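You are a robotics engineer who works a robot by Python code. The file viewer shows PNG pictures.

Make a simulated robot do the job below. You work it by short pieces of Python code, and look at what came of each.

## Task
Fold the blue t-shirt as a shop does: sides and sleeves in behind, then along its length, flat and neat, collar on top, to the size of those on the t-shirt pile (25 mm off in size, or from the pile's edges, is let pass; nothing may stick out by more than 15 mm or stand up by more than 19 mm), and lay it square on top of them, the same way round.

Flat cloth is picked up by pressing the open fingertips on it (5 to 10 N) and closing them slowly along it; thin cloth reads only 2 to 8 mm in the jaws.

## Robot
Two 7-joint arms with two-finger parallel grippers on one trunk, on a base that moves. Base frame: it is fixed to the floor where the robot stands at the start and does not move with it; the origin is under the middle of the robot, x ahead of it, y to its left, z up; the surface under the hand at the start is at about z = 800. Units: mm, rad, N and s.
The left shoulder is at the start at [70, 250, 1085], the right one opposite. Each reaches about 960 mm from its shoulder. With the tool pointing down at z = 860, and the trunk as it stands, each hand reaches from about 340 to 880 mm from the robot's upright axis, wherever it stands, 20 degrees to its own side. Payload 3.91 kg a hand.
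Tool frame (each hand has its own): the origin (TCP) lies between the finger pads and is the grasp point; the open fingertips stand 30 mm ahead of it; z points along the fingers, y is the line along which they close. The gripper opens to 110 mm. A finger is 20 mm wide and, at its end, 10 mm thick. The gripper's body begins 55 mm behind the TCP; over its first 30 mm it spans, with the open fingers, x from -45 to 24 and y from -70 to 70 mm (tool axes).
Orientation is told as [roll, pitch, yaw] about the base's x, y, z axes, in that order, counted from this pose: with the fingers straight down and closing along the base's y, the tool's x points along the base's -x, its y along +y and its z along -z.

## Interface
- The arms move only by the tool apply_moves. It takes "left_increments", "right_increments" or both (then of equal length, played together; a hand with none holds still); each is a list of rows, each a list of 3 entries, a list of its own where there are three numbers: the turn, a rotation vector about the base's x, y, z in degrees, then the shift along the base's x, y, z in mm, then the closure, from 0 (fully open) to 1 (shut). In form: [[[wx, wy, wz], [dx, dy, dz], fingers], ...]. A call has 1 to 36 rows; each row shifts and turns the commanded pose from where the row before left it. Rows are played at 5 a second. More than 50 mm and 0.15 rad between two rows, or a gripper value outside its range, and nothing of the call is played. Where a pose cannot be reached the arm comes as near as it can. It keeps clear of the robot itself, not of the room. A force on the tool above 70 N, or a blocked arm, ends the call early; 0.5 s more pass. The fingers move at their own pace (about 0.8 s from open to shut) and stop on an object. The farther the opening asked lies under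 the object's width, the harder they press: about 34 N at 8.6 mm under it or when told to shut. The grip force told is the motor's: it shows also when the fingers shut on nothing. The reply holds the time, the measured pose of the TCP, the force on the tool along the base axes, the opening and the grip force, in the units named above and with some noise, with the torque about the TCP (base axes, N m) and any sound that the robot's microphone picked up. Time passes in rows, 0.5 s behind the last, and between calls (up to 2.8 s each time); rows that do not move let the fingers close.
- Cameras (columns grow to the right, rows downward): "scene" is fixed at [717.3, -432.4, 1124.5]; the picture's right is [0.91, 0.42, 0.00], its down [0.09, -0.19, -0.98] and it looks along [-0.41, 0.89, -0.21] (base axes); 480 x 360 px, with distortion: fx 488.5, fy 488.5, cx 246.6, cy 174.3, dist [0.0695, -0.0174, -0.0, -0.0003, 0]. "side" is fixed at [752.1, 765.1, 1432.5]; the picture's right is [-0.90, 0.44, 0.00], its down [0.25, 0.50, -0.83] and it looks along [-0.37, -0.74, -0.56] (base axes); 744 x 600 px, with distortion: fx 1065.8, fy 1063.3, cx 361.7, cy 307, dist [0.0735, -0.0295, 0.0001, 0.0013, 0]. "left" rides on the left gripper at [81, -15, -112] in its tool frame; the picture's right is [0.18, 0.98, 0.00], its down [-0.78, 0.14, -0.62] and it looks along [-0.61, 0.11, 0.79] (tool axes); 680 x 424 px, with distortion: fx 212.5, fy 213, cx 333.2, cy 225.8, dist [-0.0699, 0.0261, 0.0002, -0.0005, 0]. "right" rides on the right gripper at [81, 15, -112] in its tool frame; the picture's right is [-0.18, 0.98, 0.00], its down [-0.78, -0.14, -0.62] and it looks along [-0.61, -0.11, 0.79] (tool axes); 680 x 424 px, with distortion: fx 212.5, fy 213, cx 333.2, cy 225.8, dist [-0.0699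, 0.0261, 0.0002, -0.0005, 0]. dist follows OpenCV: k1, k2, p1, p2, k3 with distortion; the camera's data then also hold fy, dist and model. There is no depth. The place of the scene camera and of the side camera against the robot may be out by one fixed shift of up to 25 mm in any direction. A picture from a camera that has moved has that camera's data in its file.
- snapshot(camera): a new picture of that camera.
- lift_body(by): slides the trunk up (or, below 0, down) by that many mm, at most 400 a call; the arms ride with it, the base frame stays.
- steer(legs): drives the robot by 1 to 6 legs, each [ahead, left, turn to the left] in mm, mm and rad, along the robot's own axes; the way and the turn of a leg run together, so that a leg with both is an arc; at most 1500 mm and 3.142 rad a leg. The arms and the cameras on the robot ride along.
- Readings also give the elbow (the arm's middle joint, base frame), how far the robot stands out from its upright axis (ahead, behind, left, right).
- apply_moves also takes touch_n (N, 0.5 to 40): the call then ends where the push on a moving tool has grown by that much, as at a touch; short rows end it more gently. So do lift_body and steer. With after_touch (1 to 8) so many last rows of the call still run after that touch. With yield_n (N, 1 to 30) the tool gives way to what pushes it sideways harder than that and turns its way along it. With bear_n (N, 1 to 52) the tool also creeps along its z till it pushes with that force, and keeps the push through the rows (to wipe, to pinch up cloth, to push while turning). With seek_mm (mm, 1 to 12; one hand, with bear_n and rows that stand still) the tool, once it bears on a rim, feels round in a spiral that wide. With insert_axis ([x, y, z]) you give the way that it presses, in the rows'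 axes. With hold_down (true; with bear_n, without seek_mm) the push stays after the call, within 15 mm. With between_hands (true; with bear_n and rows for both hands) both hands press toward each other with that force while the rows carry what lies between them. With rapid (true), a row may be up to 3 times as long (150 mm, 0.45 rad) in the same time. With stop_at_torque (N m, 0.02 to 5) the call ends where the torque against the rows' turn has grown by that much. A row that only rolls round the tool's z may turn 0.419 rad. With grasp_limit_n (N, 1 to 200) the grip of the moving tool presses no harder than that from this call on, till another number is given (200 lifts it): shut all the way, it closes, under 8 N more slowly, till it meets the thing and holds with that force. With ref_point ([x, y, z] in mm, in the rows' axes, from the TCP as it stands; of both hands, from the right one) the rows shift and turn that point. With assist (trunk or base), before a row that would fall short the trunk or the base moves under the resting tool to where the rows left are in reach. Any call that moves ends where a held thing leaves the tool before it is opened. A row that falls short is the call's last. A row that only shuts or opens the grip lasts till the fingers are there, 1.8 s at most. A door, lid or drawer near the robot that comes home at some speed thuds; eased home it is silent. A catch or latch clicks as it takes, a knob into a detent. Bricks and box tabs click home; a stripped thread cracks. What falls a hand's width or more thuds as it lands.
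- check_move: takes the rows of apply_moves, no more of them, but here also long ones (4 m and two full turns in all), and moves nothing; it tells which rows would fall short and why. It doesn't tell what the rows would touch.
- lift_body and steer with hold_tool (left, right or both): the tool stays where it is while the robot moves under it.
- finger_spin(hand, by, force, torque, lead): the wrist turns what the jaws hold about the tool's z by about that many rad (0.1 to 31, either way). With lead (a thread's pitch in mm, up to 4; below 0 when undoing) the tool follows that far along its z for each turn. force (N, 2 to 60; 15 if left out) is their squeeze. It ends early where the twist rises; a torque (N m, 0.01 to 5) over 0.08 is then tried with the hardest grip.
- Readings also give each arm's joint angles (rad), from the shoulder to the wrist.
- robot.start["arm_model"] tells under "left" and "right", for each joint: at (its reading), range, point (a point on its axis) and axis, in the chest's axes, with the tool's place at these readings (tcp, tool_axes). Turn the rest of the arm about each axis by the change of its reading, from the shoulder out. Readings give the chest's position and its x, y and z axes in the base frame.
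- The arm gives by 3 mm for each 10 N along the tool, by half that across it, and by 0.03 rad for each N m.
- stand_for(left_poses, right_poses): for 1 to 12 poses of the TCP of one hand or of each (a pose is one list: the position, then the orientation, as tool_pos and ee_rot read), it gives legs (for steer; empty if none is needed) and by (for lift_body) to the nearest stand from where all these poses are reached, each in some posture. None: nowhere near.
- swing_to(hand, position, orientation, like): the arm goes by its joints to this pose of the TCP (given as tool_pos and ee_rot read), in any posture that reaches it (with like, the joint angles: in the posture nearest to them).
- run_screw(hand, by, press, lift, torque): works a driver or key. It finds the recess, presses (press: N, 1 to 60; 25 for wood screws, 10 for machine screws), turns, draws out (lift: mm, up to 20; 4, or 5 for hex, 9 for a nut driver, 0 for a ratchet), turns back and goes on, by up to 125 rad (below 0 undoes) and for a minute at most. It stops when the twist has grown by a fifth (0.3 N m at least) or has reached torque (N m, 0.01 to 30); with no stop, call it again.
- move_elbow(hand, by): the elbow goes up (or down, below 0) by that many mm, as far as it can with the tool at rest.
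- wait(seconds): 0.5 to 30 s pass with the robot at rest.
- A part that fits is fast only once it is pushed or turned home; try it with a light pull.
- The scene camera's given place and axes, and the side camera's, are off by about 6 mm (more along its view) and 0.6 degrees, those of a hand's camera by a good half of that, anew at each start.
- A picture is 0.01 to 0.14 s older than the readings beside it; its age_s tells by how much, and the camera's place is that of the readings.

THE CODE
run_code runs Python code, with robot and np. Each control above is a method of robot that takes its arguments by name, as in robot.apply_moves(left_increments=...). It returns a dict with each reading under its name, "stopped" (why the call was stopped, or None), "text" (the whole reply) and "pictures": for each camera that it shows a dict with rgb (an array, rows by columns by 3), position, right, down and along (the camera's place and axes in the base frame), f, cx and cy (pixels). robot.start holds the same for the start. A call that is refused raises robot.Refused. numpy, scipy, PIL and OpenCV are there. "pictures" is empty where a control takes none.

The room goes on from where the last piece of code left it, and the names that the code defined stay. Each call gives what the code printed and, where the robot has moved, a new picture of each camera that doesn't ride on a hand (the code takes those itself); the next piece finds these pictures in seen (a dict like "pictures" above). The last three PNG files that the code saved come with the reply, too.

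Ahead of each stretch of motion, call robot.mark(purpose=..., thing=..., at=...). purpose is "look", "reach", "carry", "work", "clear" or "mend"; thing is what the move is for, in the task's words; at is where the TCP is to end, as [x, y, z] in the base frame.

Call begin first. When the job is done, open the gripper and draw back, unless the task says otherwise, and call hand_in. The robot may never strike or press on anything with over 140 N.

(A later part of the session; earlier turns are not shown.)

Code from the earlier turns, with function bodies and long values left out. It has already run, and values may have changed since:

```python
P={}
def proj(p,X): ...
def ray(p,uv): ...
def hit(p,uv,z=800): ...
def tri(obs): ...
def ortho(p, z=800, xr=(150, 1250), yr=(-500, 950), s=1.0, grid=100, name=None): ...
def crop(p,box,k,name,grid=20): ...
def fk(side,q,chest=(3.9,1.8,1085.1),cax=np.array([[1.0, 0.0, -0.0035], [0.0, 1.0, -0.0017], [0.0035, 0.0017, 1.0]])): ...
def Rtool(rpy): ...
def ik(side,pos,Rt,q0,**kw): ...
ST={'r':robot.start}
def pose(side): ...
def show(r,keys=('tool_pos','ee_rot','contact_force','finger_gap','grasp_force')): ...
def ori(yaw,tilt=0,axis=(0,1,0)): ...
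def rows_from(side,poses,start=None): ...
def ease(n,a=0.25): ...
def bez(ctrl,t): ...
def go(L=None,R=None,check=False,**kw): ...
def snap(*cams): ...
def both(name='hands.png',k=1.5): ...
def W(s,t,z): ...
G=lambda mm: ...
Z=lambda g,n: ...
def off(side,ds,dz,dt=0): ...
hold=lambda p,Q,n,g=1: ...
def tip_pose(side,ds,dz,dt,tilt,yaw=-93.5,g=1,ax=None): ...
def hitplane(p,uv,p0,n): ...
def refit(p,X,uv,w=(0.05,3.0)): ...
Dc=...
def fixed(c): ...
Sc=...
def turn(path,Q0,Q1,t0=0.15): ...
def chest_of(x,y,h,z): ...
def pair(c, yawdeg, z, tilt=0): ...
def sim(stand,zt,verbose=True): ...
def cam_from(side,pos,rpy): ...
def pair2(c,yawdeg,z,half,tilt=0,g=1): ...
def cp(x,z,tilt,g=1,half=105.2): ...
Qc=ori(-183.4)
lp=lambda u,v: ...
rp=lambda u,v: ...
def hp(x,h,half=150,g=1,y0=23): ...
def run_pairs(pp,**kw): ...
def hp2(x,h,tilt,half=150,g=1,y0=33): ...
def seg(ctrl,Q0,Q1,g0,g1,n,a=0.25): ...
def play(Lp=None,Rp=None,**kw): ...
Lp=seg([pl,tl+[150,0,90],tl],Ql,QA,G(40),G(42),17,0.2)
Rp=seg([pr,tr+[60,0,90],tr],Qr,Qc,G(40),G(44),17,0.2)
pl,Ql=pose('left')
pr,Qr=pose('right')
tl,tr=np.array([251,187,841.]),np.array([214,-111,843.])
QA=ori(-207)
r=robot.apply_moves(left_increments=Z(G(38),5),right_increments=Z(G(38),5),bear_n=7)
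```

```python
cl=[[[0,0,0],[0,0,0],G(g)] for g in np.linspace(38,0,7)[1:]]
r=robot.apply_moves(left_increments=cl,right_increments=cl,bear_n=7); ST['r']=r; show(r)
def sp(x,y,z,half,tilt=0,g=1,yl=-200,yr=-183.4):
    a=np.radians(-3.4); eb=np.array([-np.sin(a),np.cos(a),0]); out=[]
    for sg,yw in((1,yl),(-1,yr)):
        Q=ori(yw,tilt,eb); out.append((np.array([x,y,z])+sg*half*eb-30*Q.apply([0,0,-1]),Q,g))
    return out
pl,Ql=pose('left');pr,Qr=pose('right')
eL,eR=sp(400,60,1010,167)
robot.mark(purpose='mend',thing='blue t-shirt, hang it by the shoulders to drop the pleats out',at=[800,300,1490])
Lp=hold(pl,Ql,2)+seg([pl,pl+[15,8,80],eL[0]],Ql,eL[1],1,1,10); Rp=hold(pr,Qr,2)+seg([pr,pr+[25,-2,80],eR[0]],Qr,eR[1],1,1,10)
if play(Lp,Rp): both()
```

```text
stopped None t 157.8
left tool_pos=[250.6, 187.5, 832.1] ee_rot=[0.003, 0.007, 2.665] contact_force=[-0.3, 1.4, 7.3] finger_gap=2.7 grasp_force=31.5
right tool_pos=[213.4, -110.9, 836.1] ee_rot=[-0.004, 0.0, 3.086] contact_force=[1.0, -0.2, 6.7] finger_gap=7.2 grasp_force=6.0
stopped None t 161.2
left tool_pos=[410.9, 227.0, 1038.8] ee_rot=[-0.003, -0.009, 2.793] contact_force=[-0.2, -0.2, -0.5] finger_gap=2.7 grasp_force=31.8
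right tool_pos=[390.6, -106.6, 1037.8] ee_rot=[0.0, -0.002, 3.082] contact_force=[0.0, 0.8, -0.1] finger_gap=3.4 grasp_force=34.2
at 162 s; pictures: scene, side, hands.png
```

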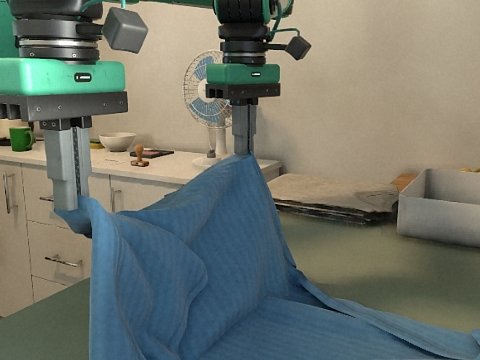

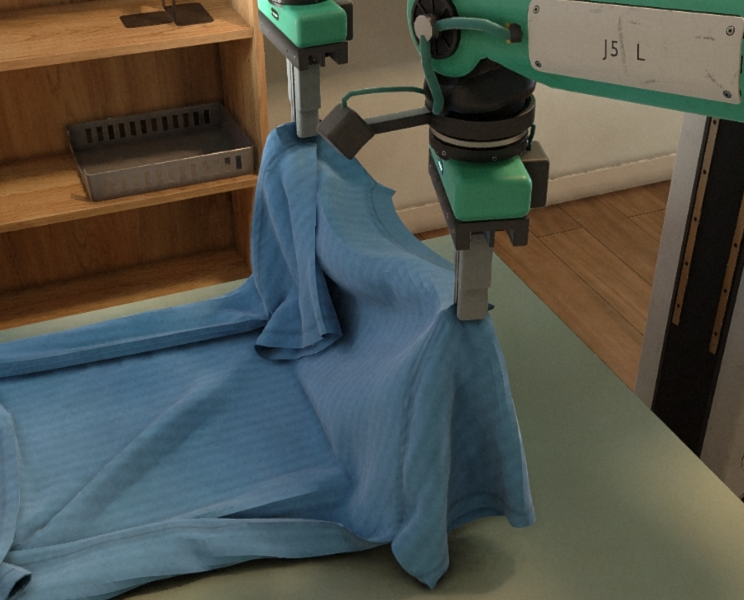

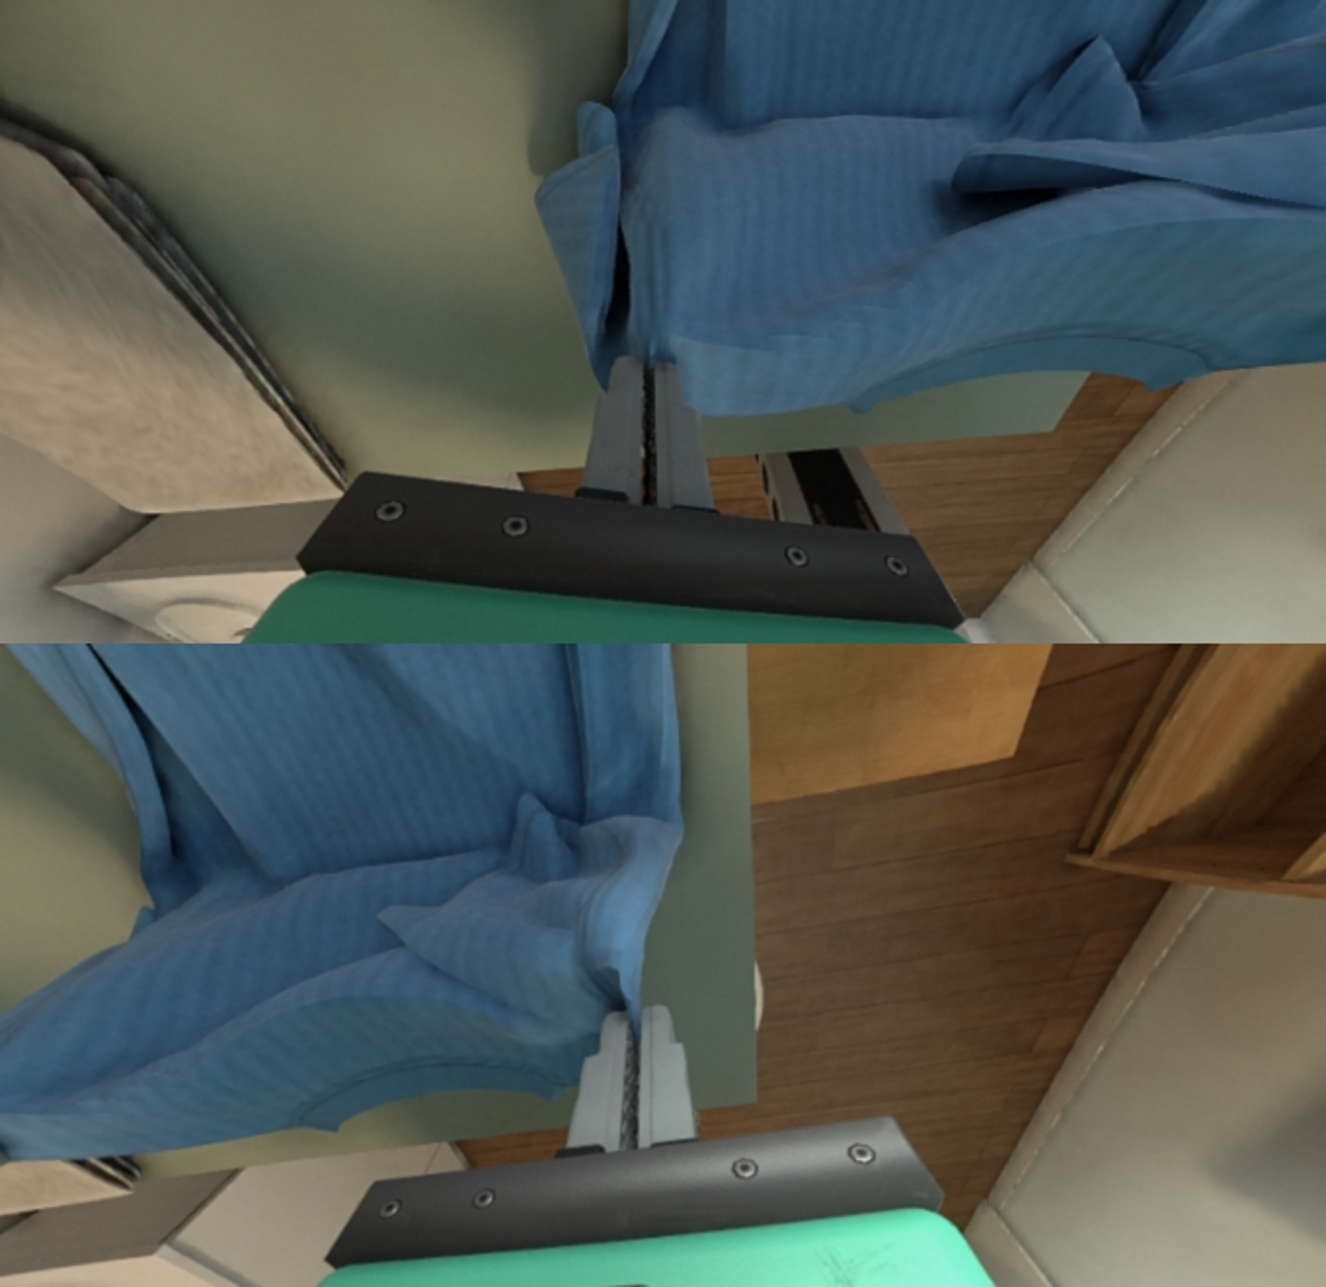

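```python
pl,Ql=pose('left');pr,Qr=pose('right')
eL,eR=sp(680,5,1260,173,-6)
if play(seg([pl,eL[0]],Ql,eL[1],1,1,12),seg([pr,eR[0]],Qr,eR[1],1,1,12)):
    r=robot.lift_body(by=198); ST['r']=r; show(r); print(r['chest position'])
    r=robot.steer(legs=[[0,140,0]]); ST['r']=r; show(r); print(r['robot x, y, heading'])
    both()
```

```text
stopped None t 167.1
left tool_pos=[687.4, 177.1, 1289.1] ee_rot=[-0.028, 0.106, 2.794] contact_force=[-0.4, -0.3, -0.7] finger_gap=2.7 grasp_force=32.1
right tool_pos=[667.4, -168.5, 1288.9] ee_rot=[0.0, 0.109, 3.08] contact_force=[0.1, 0.7, -0.4] finger_gap=3.4 grasp_force=34.3
stopped None t 170.4
left tool_pos=[687.5, 177.8, 1485.7] ee_rot=[-0.028, 0.104, 2.794] contact_force=[-0.3, -0.5, -0.8] finger_gap=2.7 grasp_force=31.4
right tool_pos=[668.1, -168.5, 1485.0] ee_rot=[0.0, 0.106, 3.081] contact_force=[0.2, 0.9, 0.0] finger_gap=3.4 grasp_force=34.4
[8.7, -0.7, 1504.6]
stopped None t 172.6
left tool_pos=[688.2, 318.7, 1486.3] ee_rot=[-0.026, 0.105, 2.794] contact_force=[-0.9, -0.3, -0.6] finger_gap=2.7 grasp_force=31.9
right tool_pos=[668.3, -26.9, 1486.4] ee_rot=[0.001, 0.108, 3.082] contact_force=[0.1, 0.9, -0.5] finger_gap=3.4 grasp_force=33.9
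[1.3, 139.8, -0.006]
at 174 s; pictures: scene, side, hands.png
```

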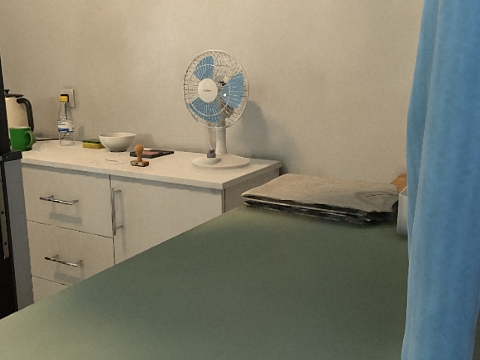

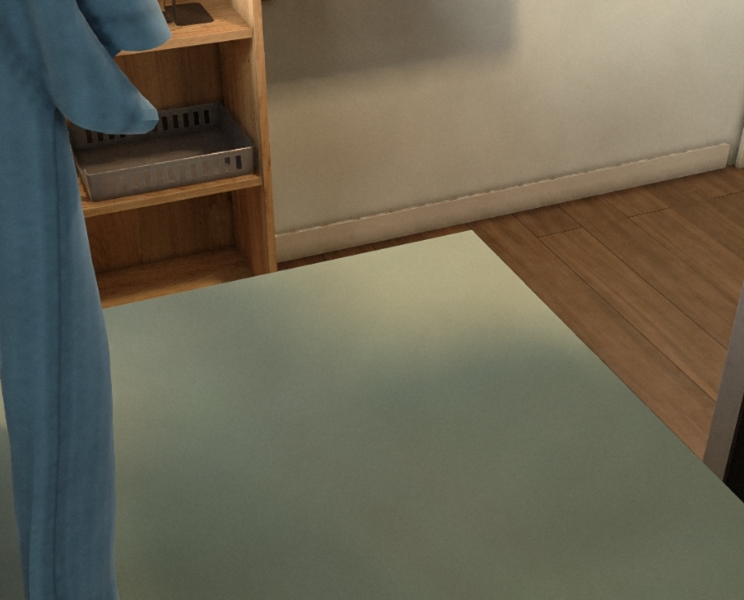

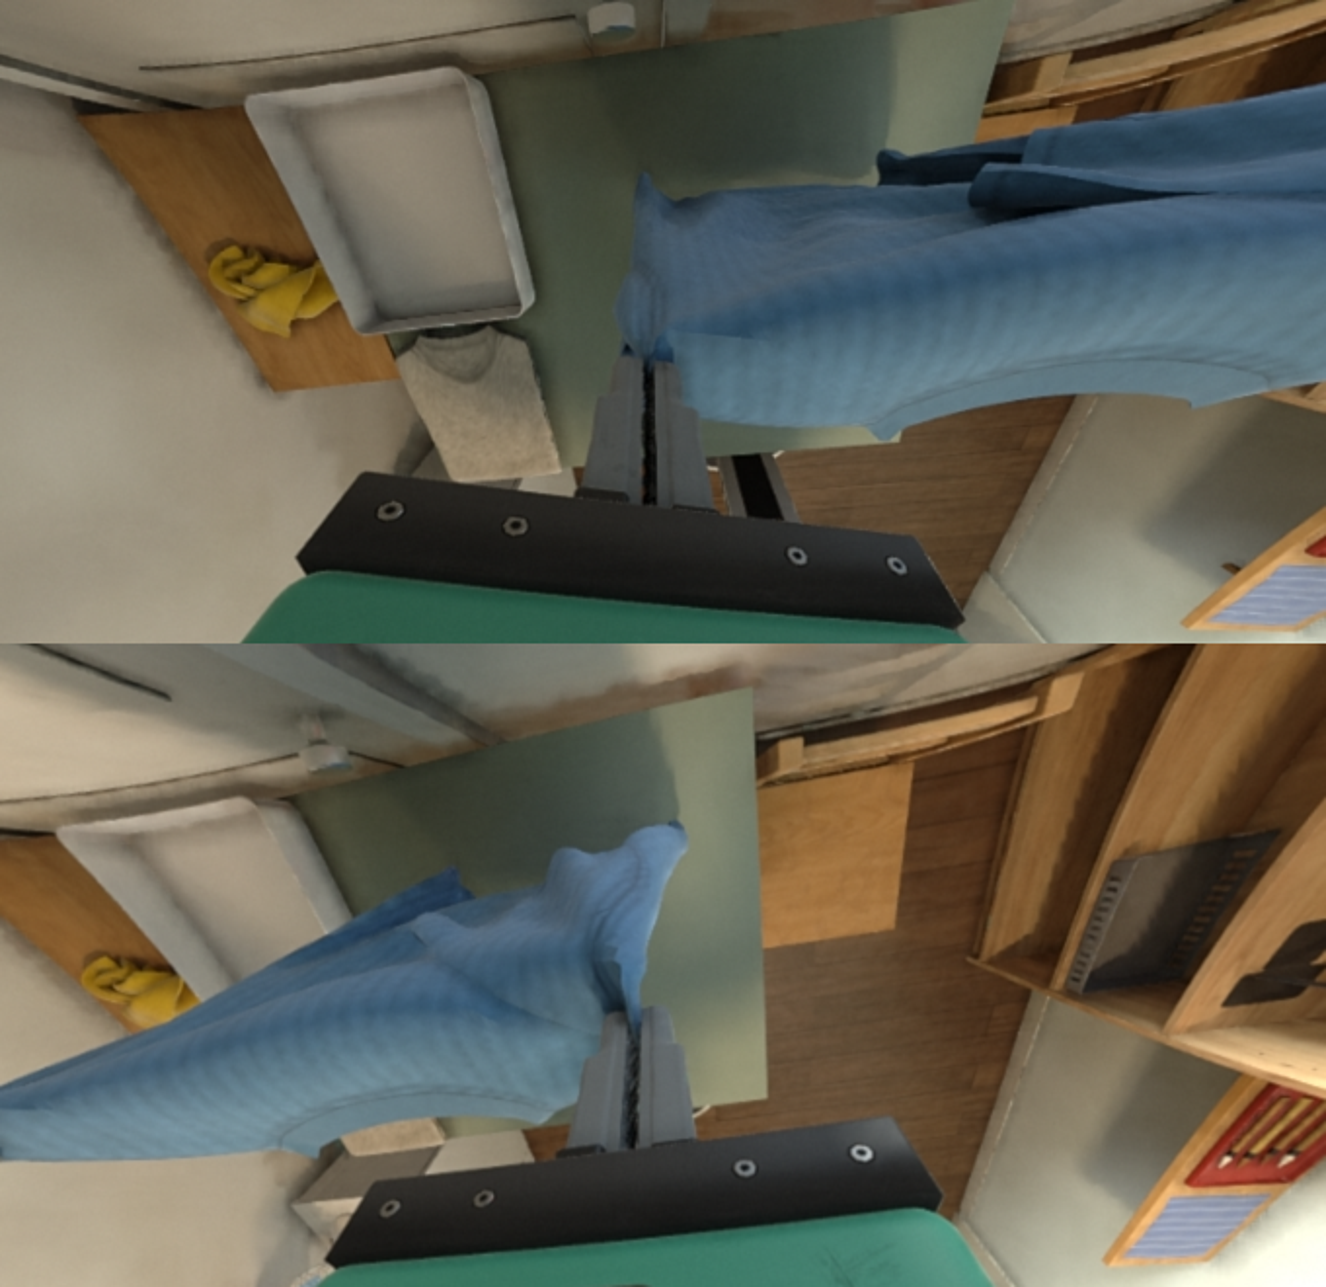

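```python
P6=dict(P)
lp=lambda u,v:(P6['left'],(u/1.95,v/1.95)); rp=lambda u,v:(P6['right'],(u/1.95,(v-643)/1.95))
print('knob',tri([lp(612,20),rp(325,757)]))
print('hem L',tri([lp(645,175),rp(455,870)]),'hem R',tri([lp(882,153),rp(678,822)]))
print('far edge',hit(P6['right'],(752/1.95,(688-643)/1.95),802),hit(P6['right'],(500/1.95,(742-643)/1.95),802),hit(P6['left'],(480/1.95,76/1.95),802))
crop(P['left'],(290,60,560,200),5,'a.png',grid=0); crop(P['right'],(170,70,380,210),6,'b.png',grid=0)
```

```text
knob (array([ 913.53,  319.08, 1010.21]), [np.float64(6.01298407198163), np.float64(6.0129840719817516)])
hem L (array([771.28, 312.37, 813.52]), [np.float64(6.378741673023191), np.float64(6.378741673022972)]) hem R (array([744.19, -83.54, 786.99]), [np.float64(4.1742185559869), np.float64(4.174218555986908)])
far edge [ 882.65 -224.14  802.  ] [914.09 164.26 802.  ] [950.95 537.8  802.  ]
at 174 s; pictures: a.png, b.png
```

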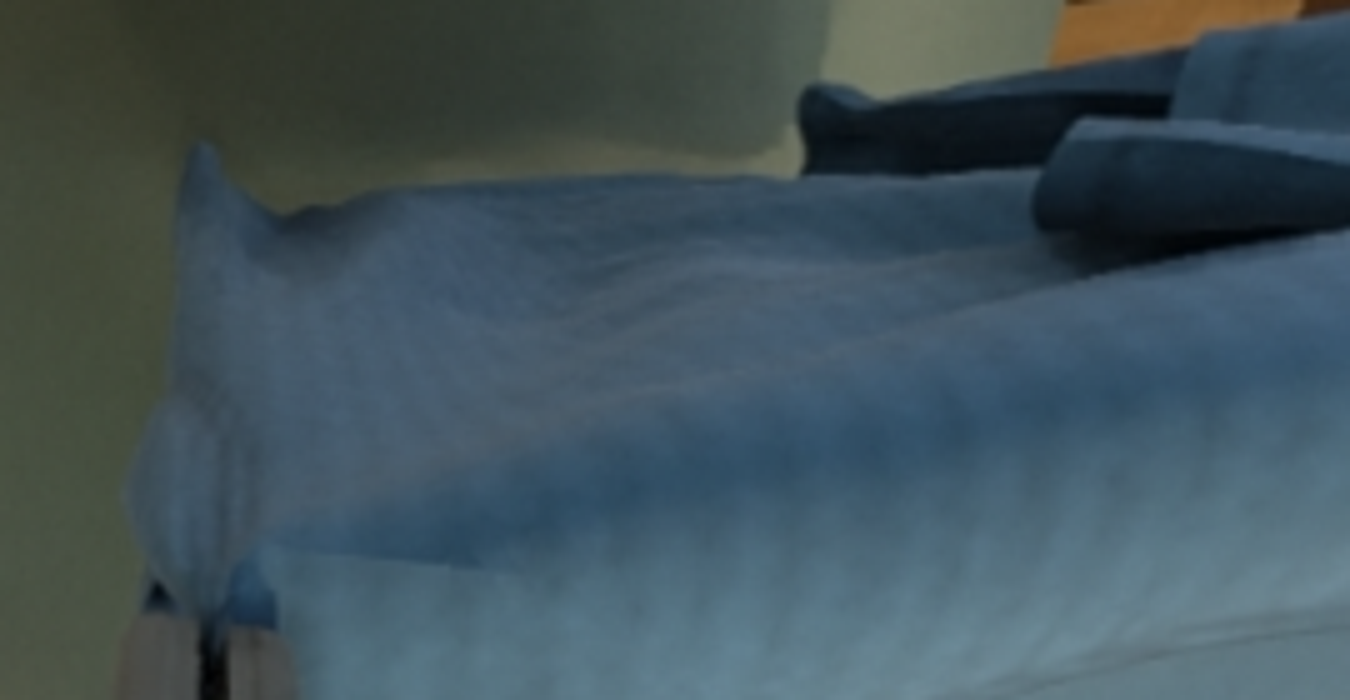

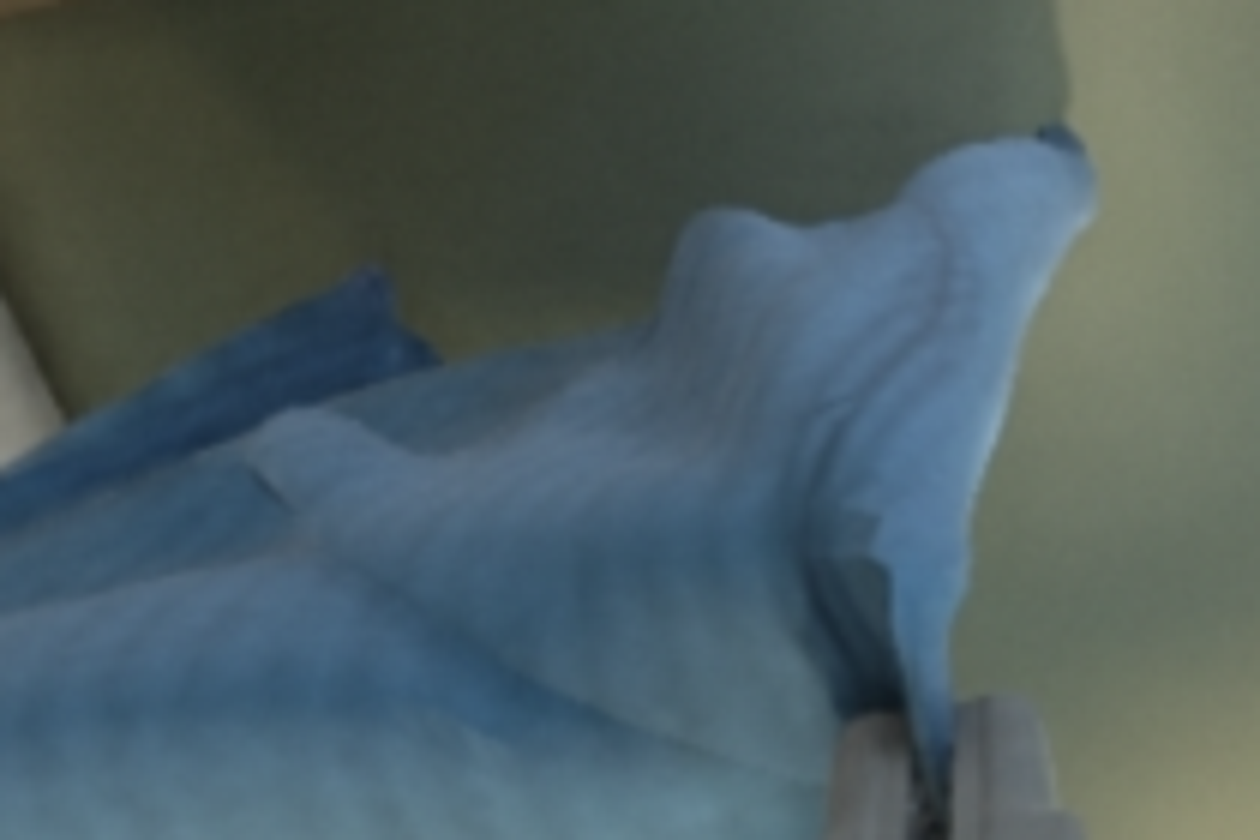

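```python
cy=lambda x:172-(x-160)*np.tan(np.radians(3.4))
key=[(690,1466,-8),(718,1476,-12),(752,1481,-17),(786,1482,-22),(816,1481,-27),(835,1479,-30),(840,1476,-30),(836,1470,-30),(821,1459,-28),(798,1443,-25),(771,1422,-21),(742,1395,-17),(712,1365,-13),(682,1335,-10),(652,1305,-7),(622,1275,-5),(592,1245,-3),(562,1215,-2),(540,1193,-1),(530,1183,0)]
pp=[sp(x,cy(x),z,173,tl) for x,z,tl in key]
robot.mark(purpose='mend',thing='blue t-shirt, lay it out face down',at=[167,345,850])
if play([p[0] for p in pp],[p[1] for p in pp]): both()
```

```text
stopped None t 179.2
left tool_pos=[539.4, 320.1, 1213.3] ee_rot=[-0.004, 0.002, 2.789] contact_force=[-0.7, -0.7, -0.6] finger_gap=2.7 grasp_force=32.0
right tool_pos=[519.2, -25.8, 1212.3] ee_rot=[0.0, 0.002, 3.082] contact_force=[0.2, 0.5, 0.1] finger_gap=3.4 grasp_force=33.9
at 180 s; pictures: scene, side, hands.png
```

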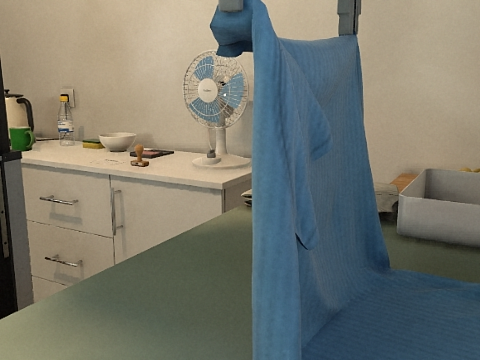

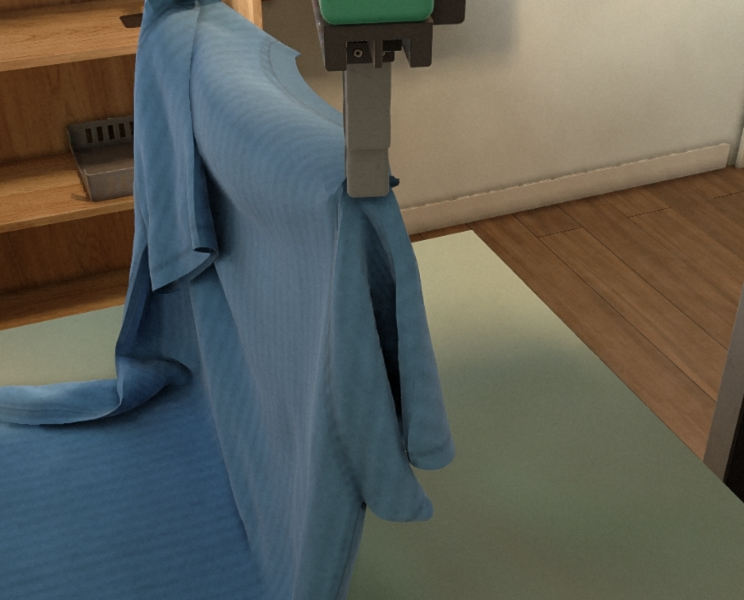

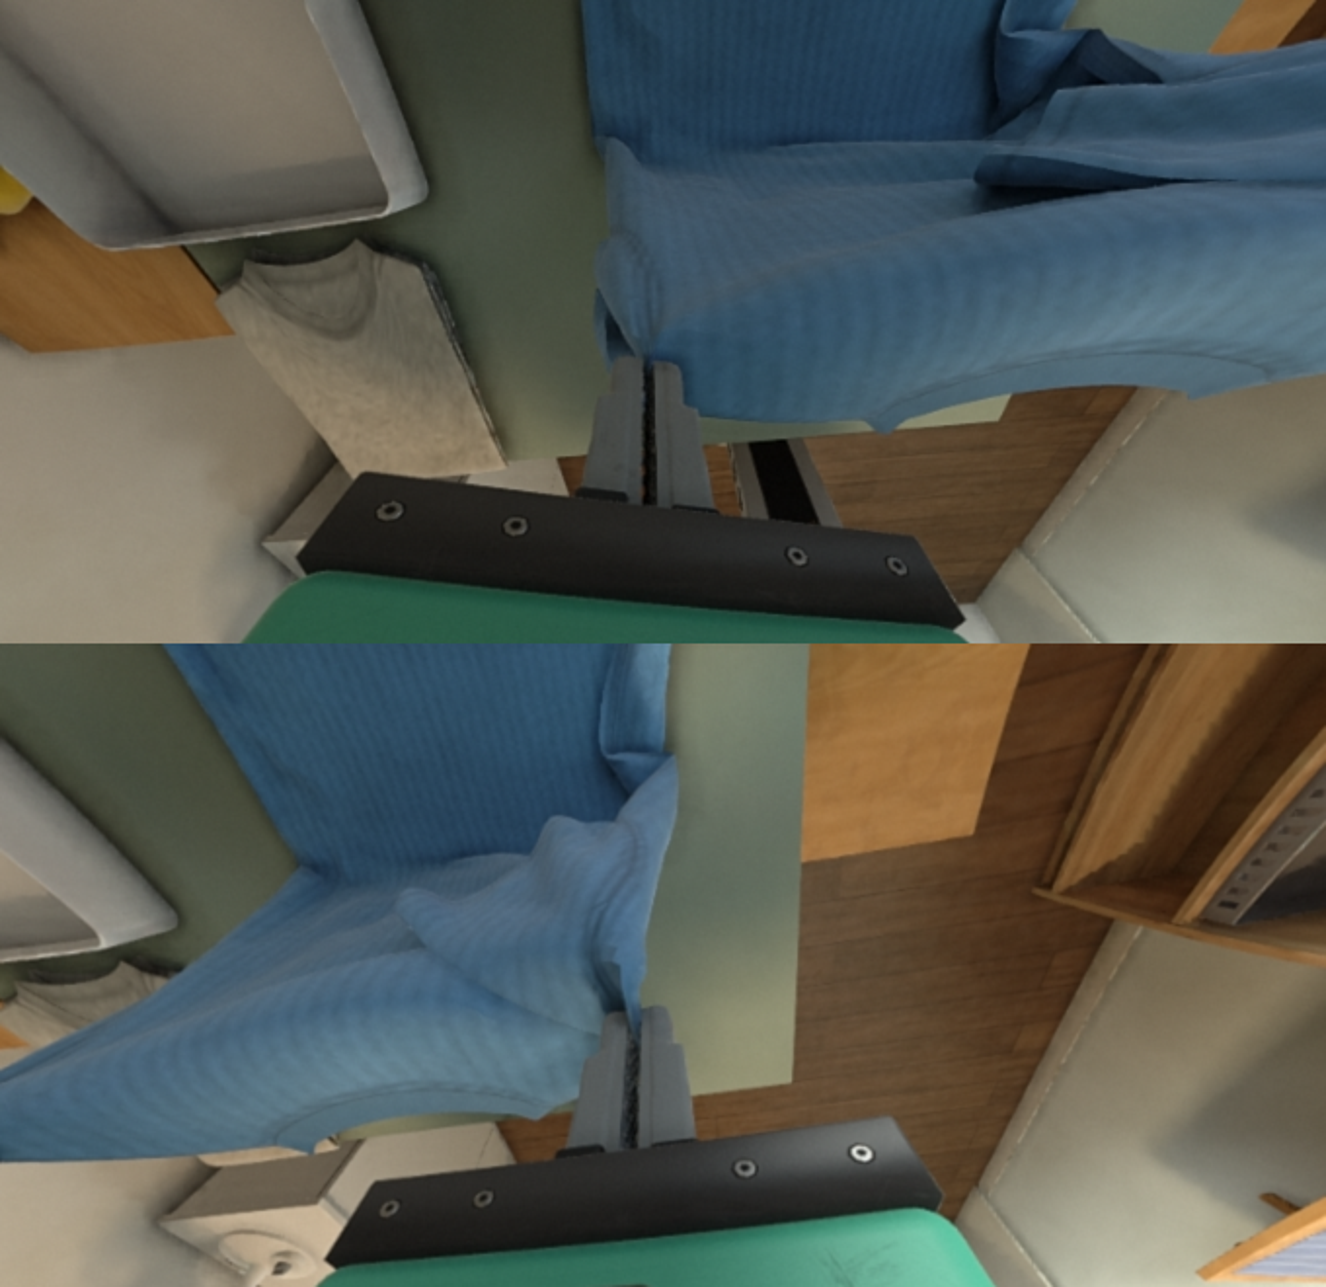

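```python
print(tri([(Dc,(450,455)),(P['left'],(598/1.95,292/1.95))]),tri([(Dc,(431,510)),(P['left'],(598/1.95,262/1.95))]))
print('edges',hit(P['left'],(582/1.95,2/1.95),804),hit(P['left'],(596/1.95,138/1.95),804),hit(P['right'],(668/1.95,(650-643)/1.95),812),hit(P['right'],(608/1.95,(660-643)/1.95),812))
```

```text
(array([ 522.96,  361.55, 1025.96]), [np.float64(7.909416993504532), np.float64(7.9094169935045056)]) (array([534.79, 362.58, 989.64]), [np.float64(8.210026608258408), np.float64(8.210026608258415)])
edges [722.15 349.61 804.  ] [622.06 362.22 804.  ] [679.75 -81.54 812.  ] [686.3  -27.88 812.  ]
at 180 s; pictures: none, as the robot has not moved
```

```python
key=[(520,1173,2),(498,1151,9),(470,1123,18),(440,1093,28),(410,1063,38),(380,1033,47),(352,1005,52),(326,981,48),(300,958,38),(274,934,26),(249,910,15),(225,887,6),(202,865,0),(182,846,-3),(167,831,-3),(159,820,-2),(156,814,-1)]
pp=[sp(x,cy(x)+dy,z,173,0) for x,z,dy in key]
if play([p[0] for p in pp],[p[1] for p in pp]): both()
```

```text
stopped None t 185.5
left tool_pos=[166.3, 343.8, 844.4] ee_rot=[0.003, -0.007, 2.796] contact_force=[0.3, -0.6, -0.2] finger_gap=2.7 grasp_force=32.3
right tool_pos=[145.6, -0.6, 844.3] ee_rot=[-0.002, 0.0, 3.077] contact_force=[0.4, 0.5, 0.6] finger_gap=3.4 grasp_force=34.7
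at 186 s; pictures: scene, side, hands.png
```

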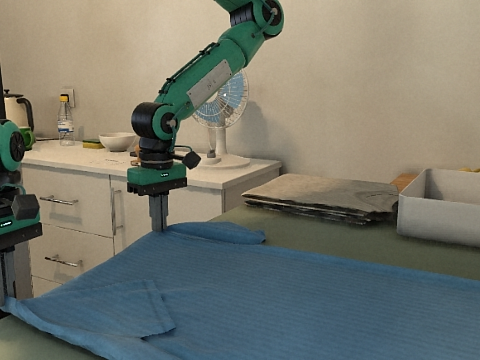

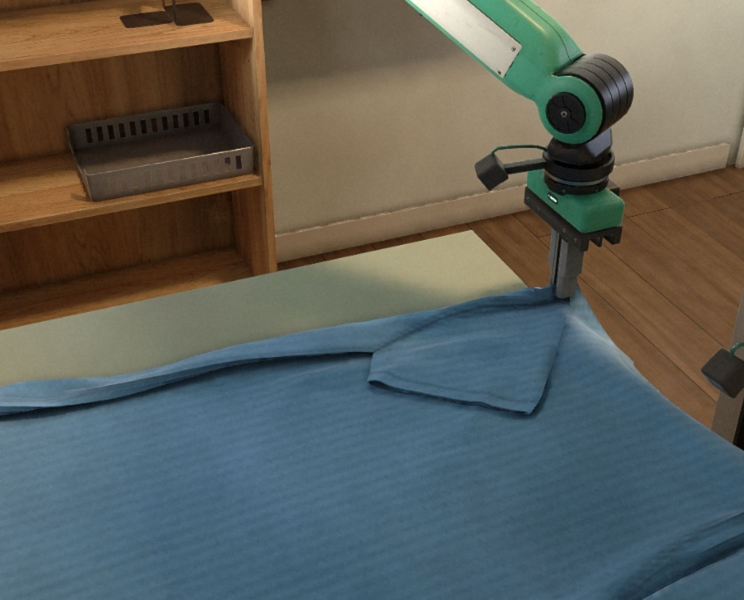

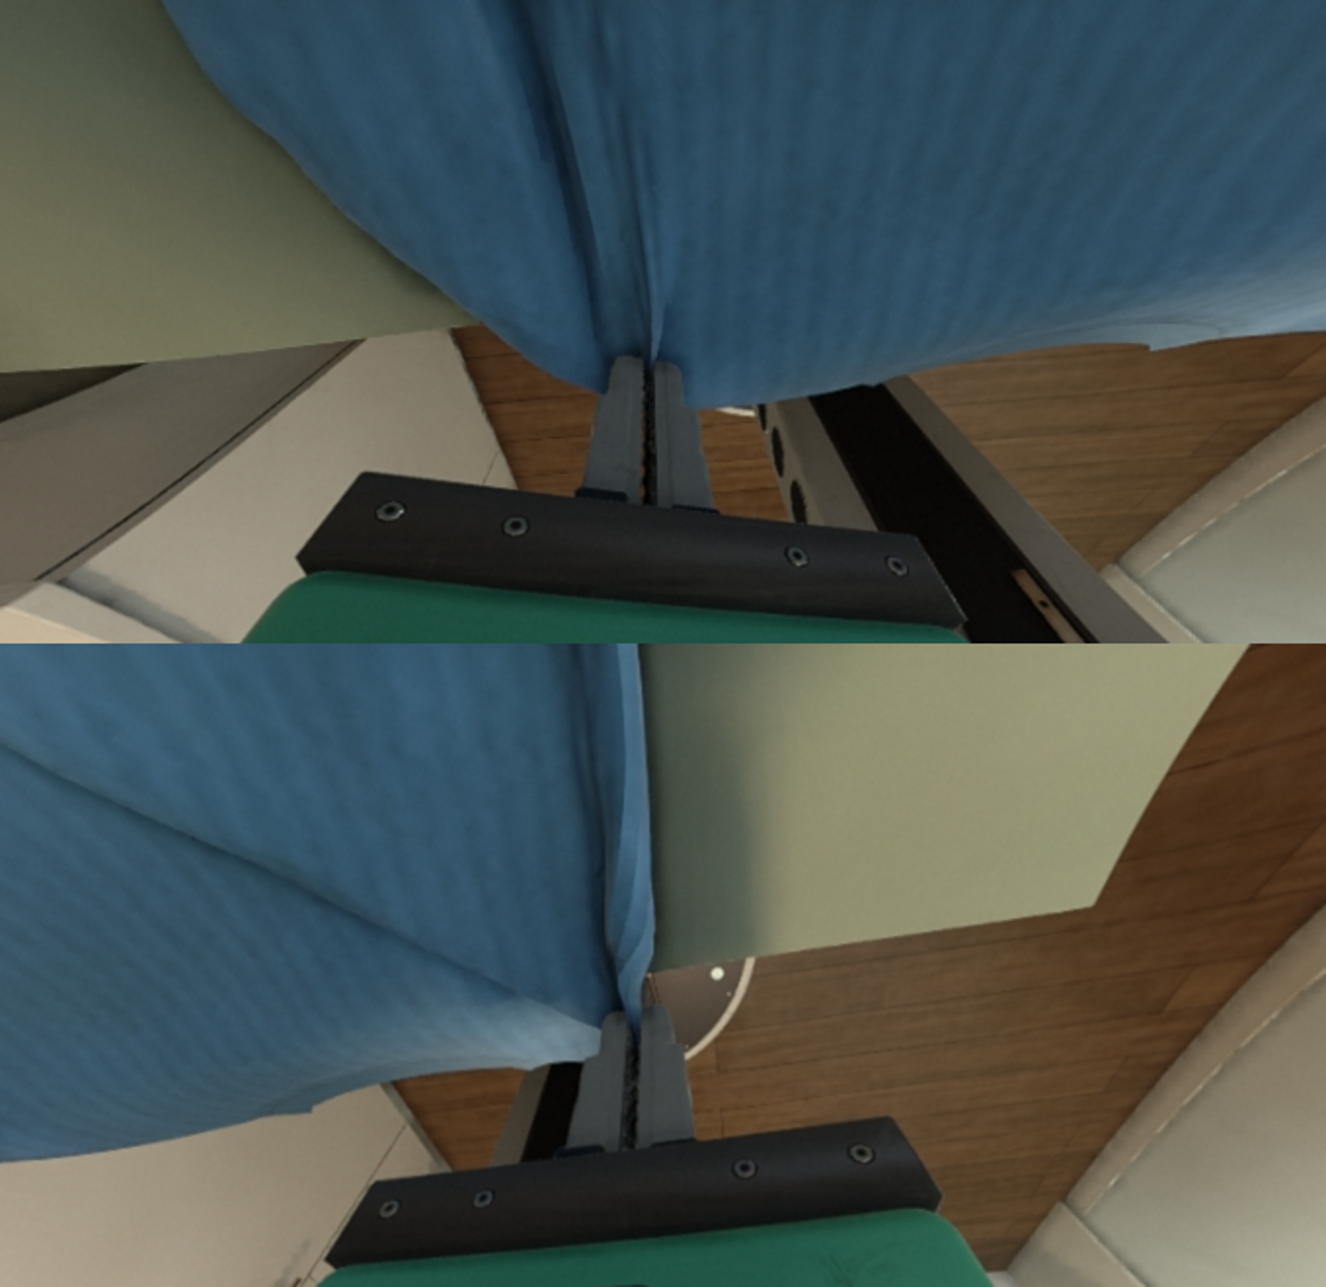

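```python
snap('side','scene','left','right')
both()
from PIL import Image
Image.fromarray(P['side']['rgb']).resize((1488,1200),Image.LANCZOS).save('side2.png')
Image.fromarray(P['scene']['rgb']).resize((1440,1080),Image.LANCZOS).save('scene2.png')
print(ST['r']['text'])
```

```text
clock: 185.5
left_tool_pos: [166.3, 343.8, 844.4]
left_ee_rot: [0.003, -0.007, 2.796]
left_contact_force: [0.3, -0.6, -0.2]
left_ft_torque: [0.03, -0.09, -0.04]
left_finger_gap: 2.7
left_grasp_force: 32.3
left_joint angles: [0.618, 0.723, -2.121, 1.901, 0.257, -1.018, -1.635]
left_elbow: [246.0, 638.0, 1245.0]
right_tool_pos: [145.6, -0.6, 844.3]
right_ee_rot: [-0.002, 0.0, 3.077]
right_contact_force: [0.4, 0.5, 0.6]
right_ft_torque: [-0.09, 0.03, 0.0]
right_finger_gap: 3.4
right_grasp_force: 34.7
right_joint angles: [0.675, 0.497, -2.25, 1.873, -2.859, 1.108, 2.108]
right_elbow: [284.0, -291.0, 1217.0]
left joints allow a turn about the tool's z of: [1.745, -6.283]
right joints allow a turn about the tool's z of: [1.047, -5.411]
trunk travel left (down, up): [-940.0, 0.0]
robot x, y, heading: [1.3, 139.3, -0.006]
stands out: [370.0, 290.0, 590.0, 510.0]
chest position: [5.3, 137.5, 1504.9]
chest axes: [[1.0, -0.0055, -0.0021], [0.0055, 1.0, -0.0003], [0.0021, 0.0003, 1.0]]
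at 186 s; pictures: hands.png, side2.png, scene2.png
```

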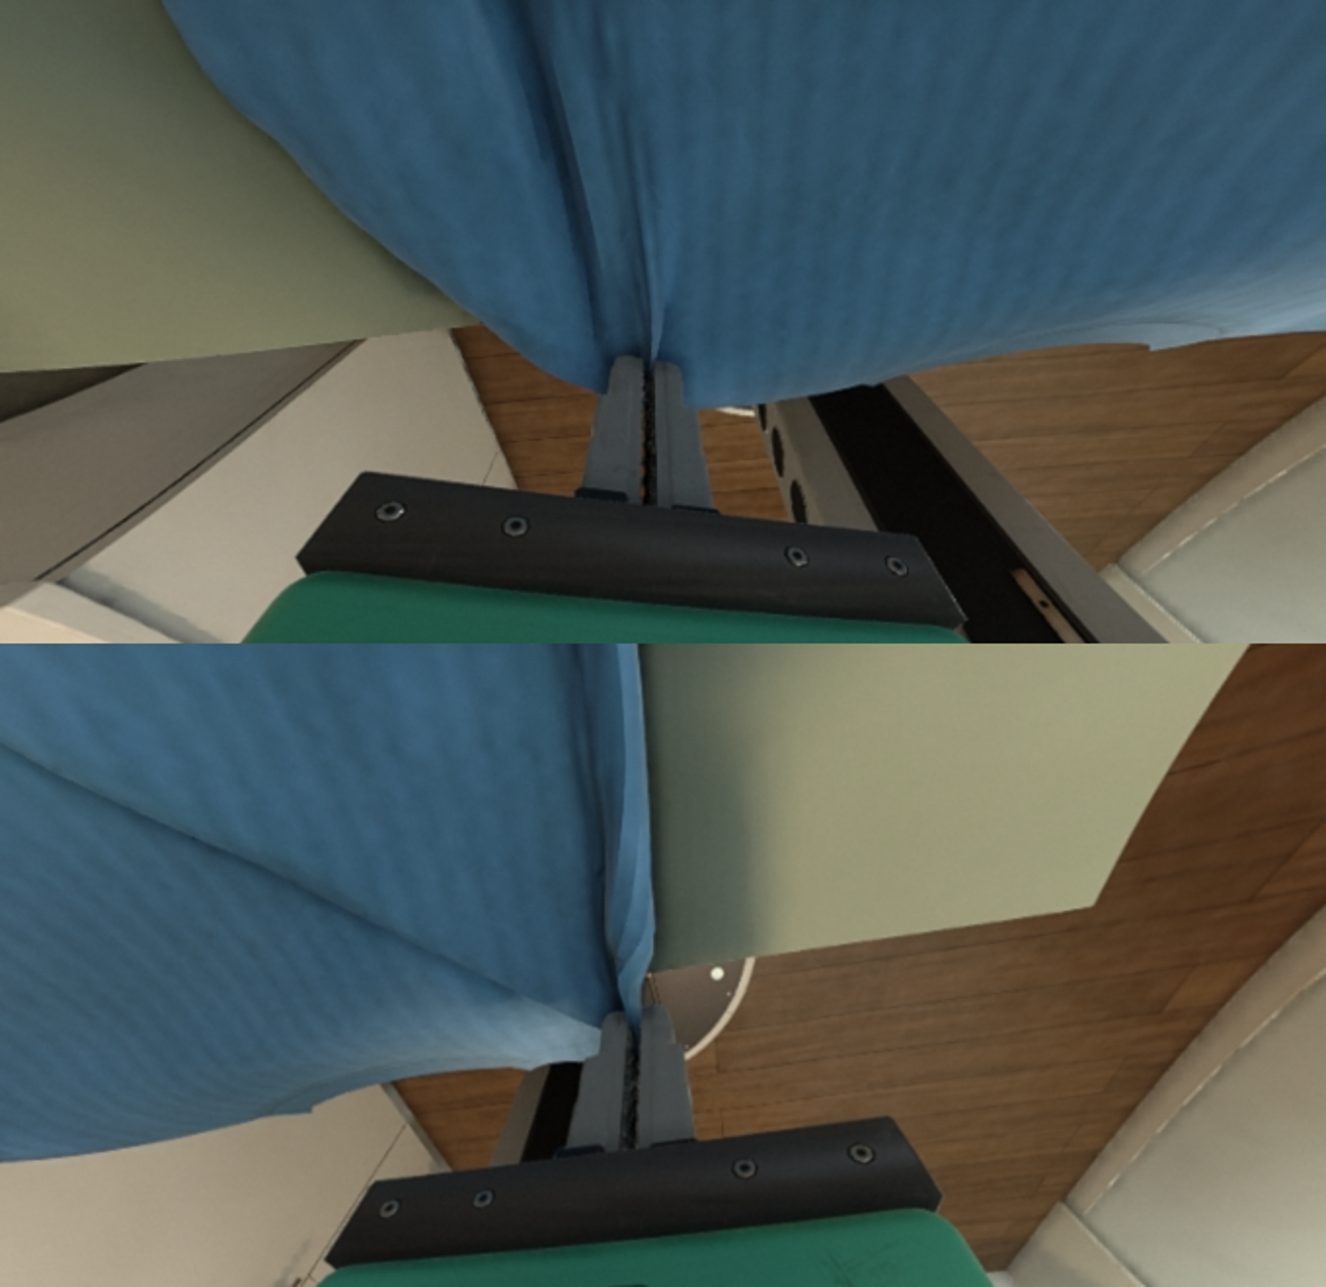

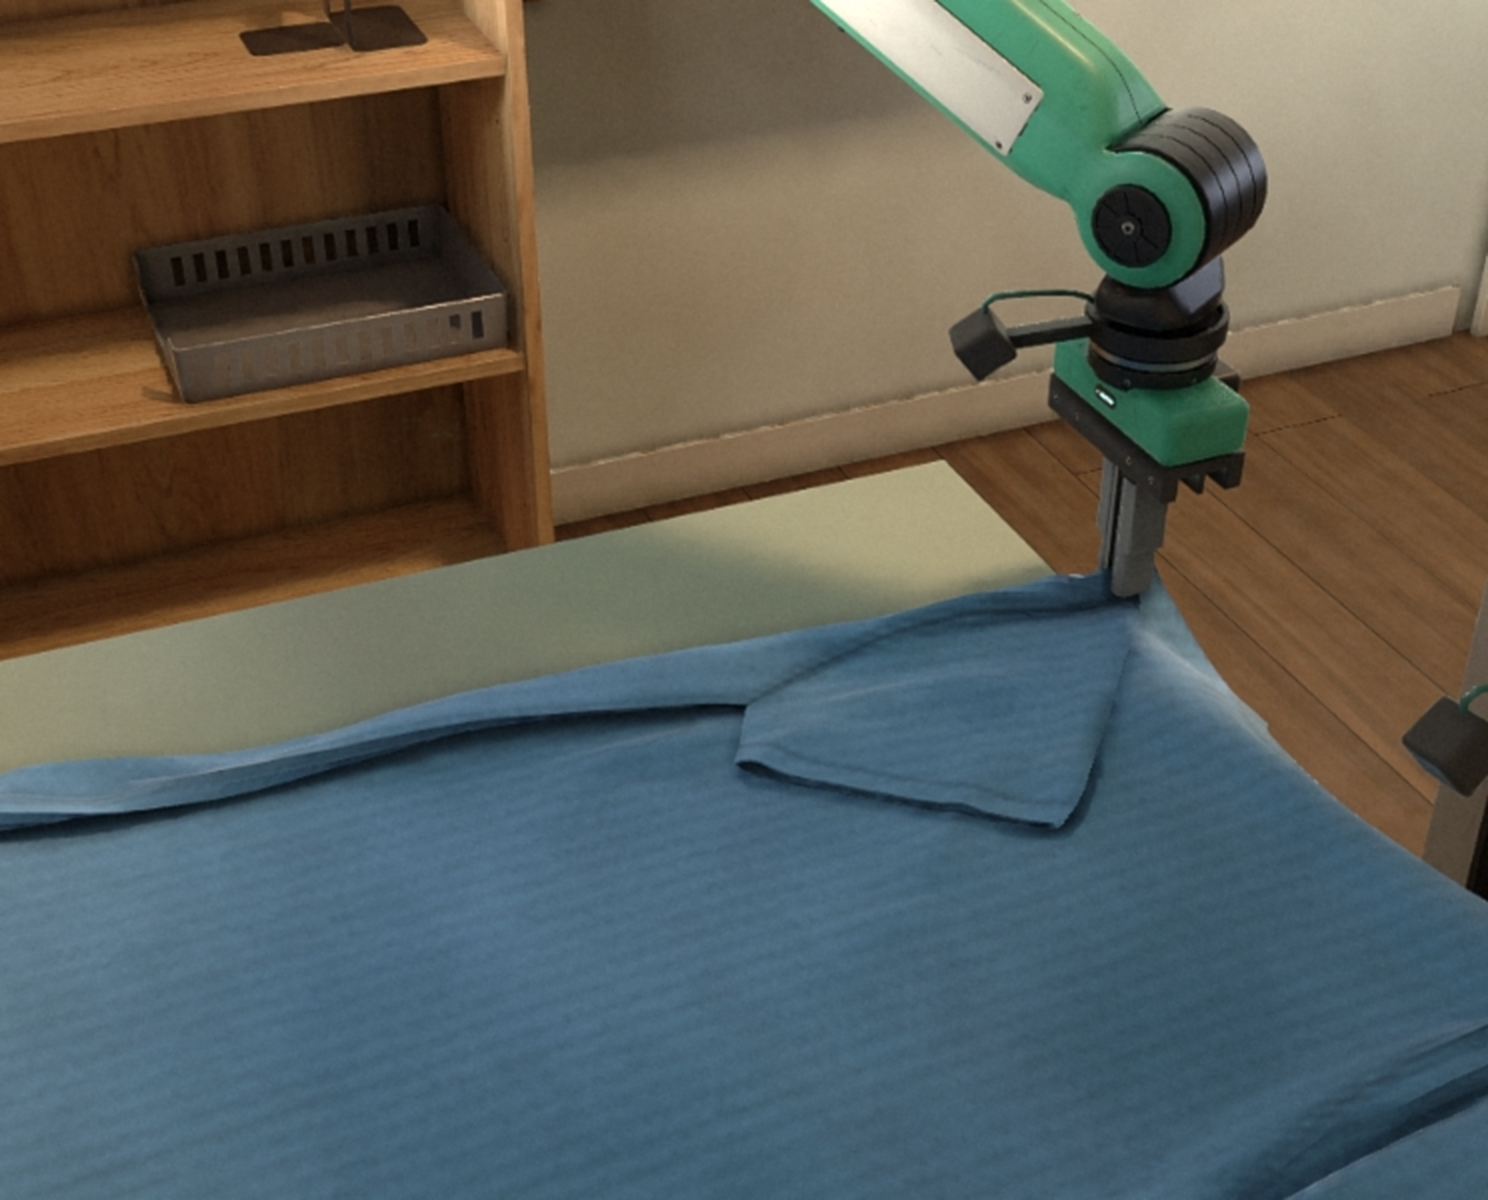

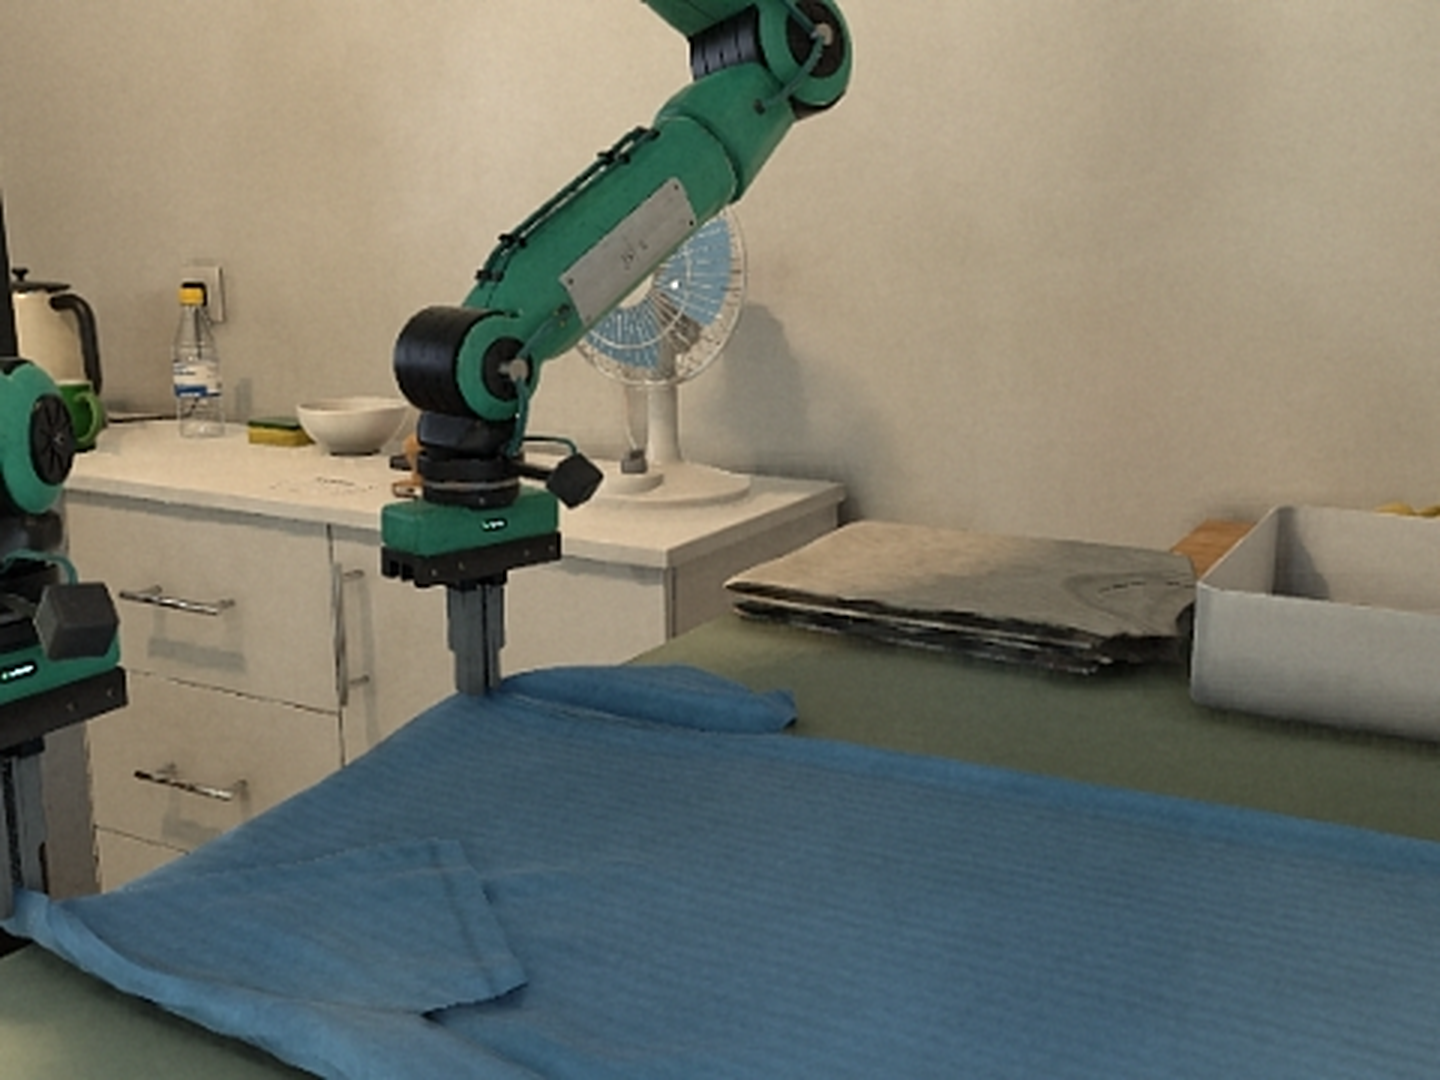

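```python
S=dict(Sc); S['rgb']=P['scene']['rgb']
D=fixed('side')
a=ortho(D,806,(50,850),(-200,550),1.3,50,'o1.png')
b=ortho(S,806,(50,850),(-200,550),1.3,50,'o2.png')
l=ortho(P['left'],806,(50,500),(100,600),1.6,50)
r=ortho(P['right'],806,(50,500),(-200,300),1.6,50)
im=Image.new('RGB',(l.width+r.width,l.height)); im.paste(l,(0,0)); im.paste(r,(l.width,0)); im.save('o3.png')
```

```text
at 186 s; pictures: o1.png, o2.png, o3.png
```

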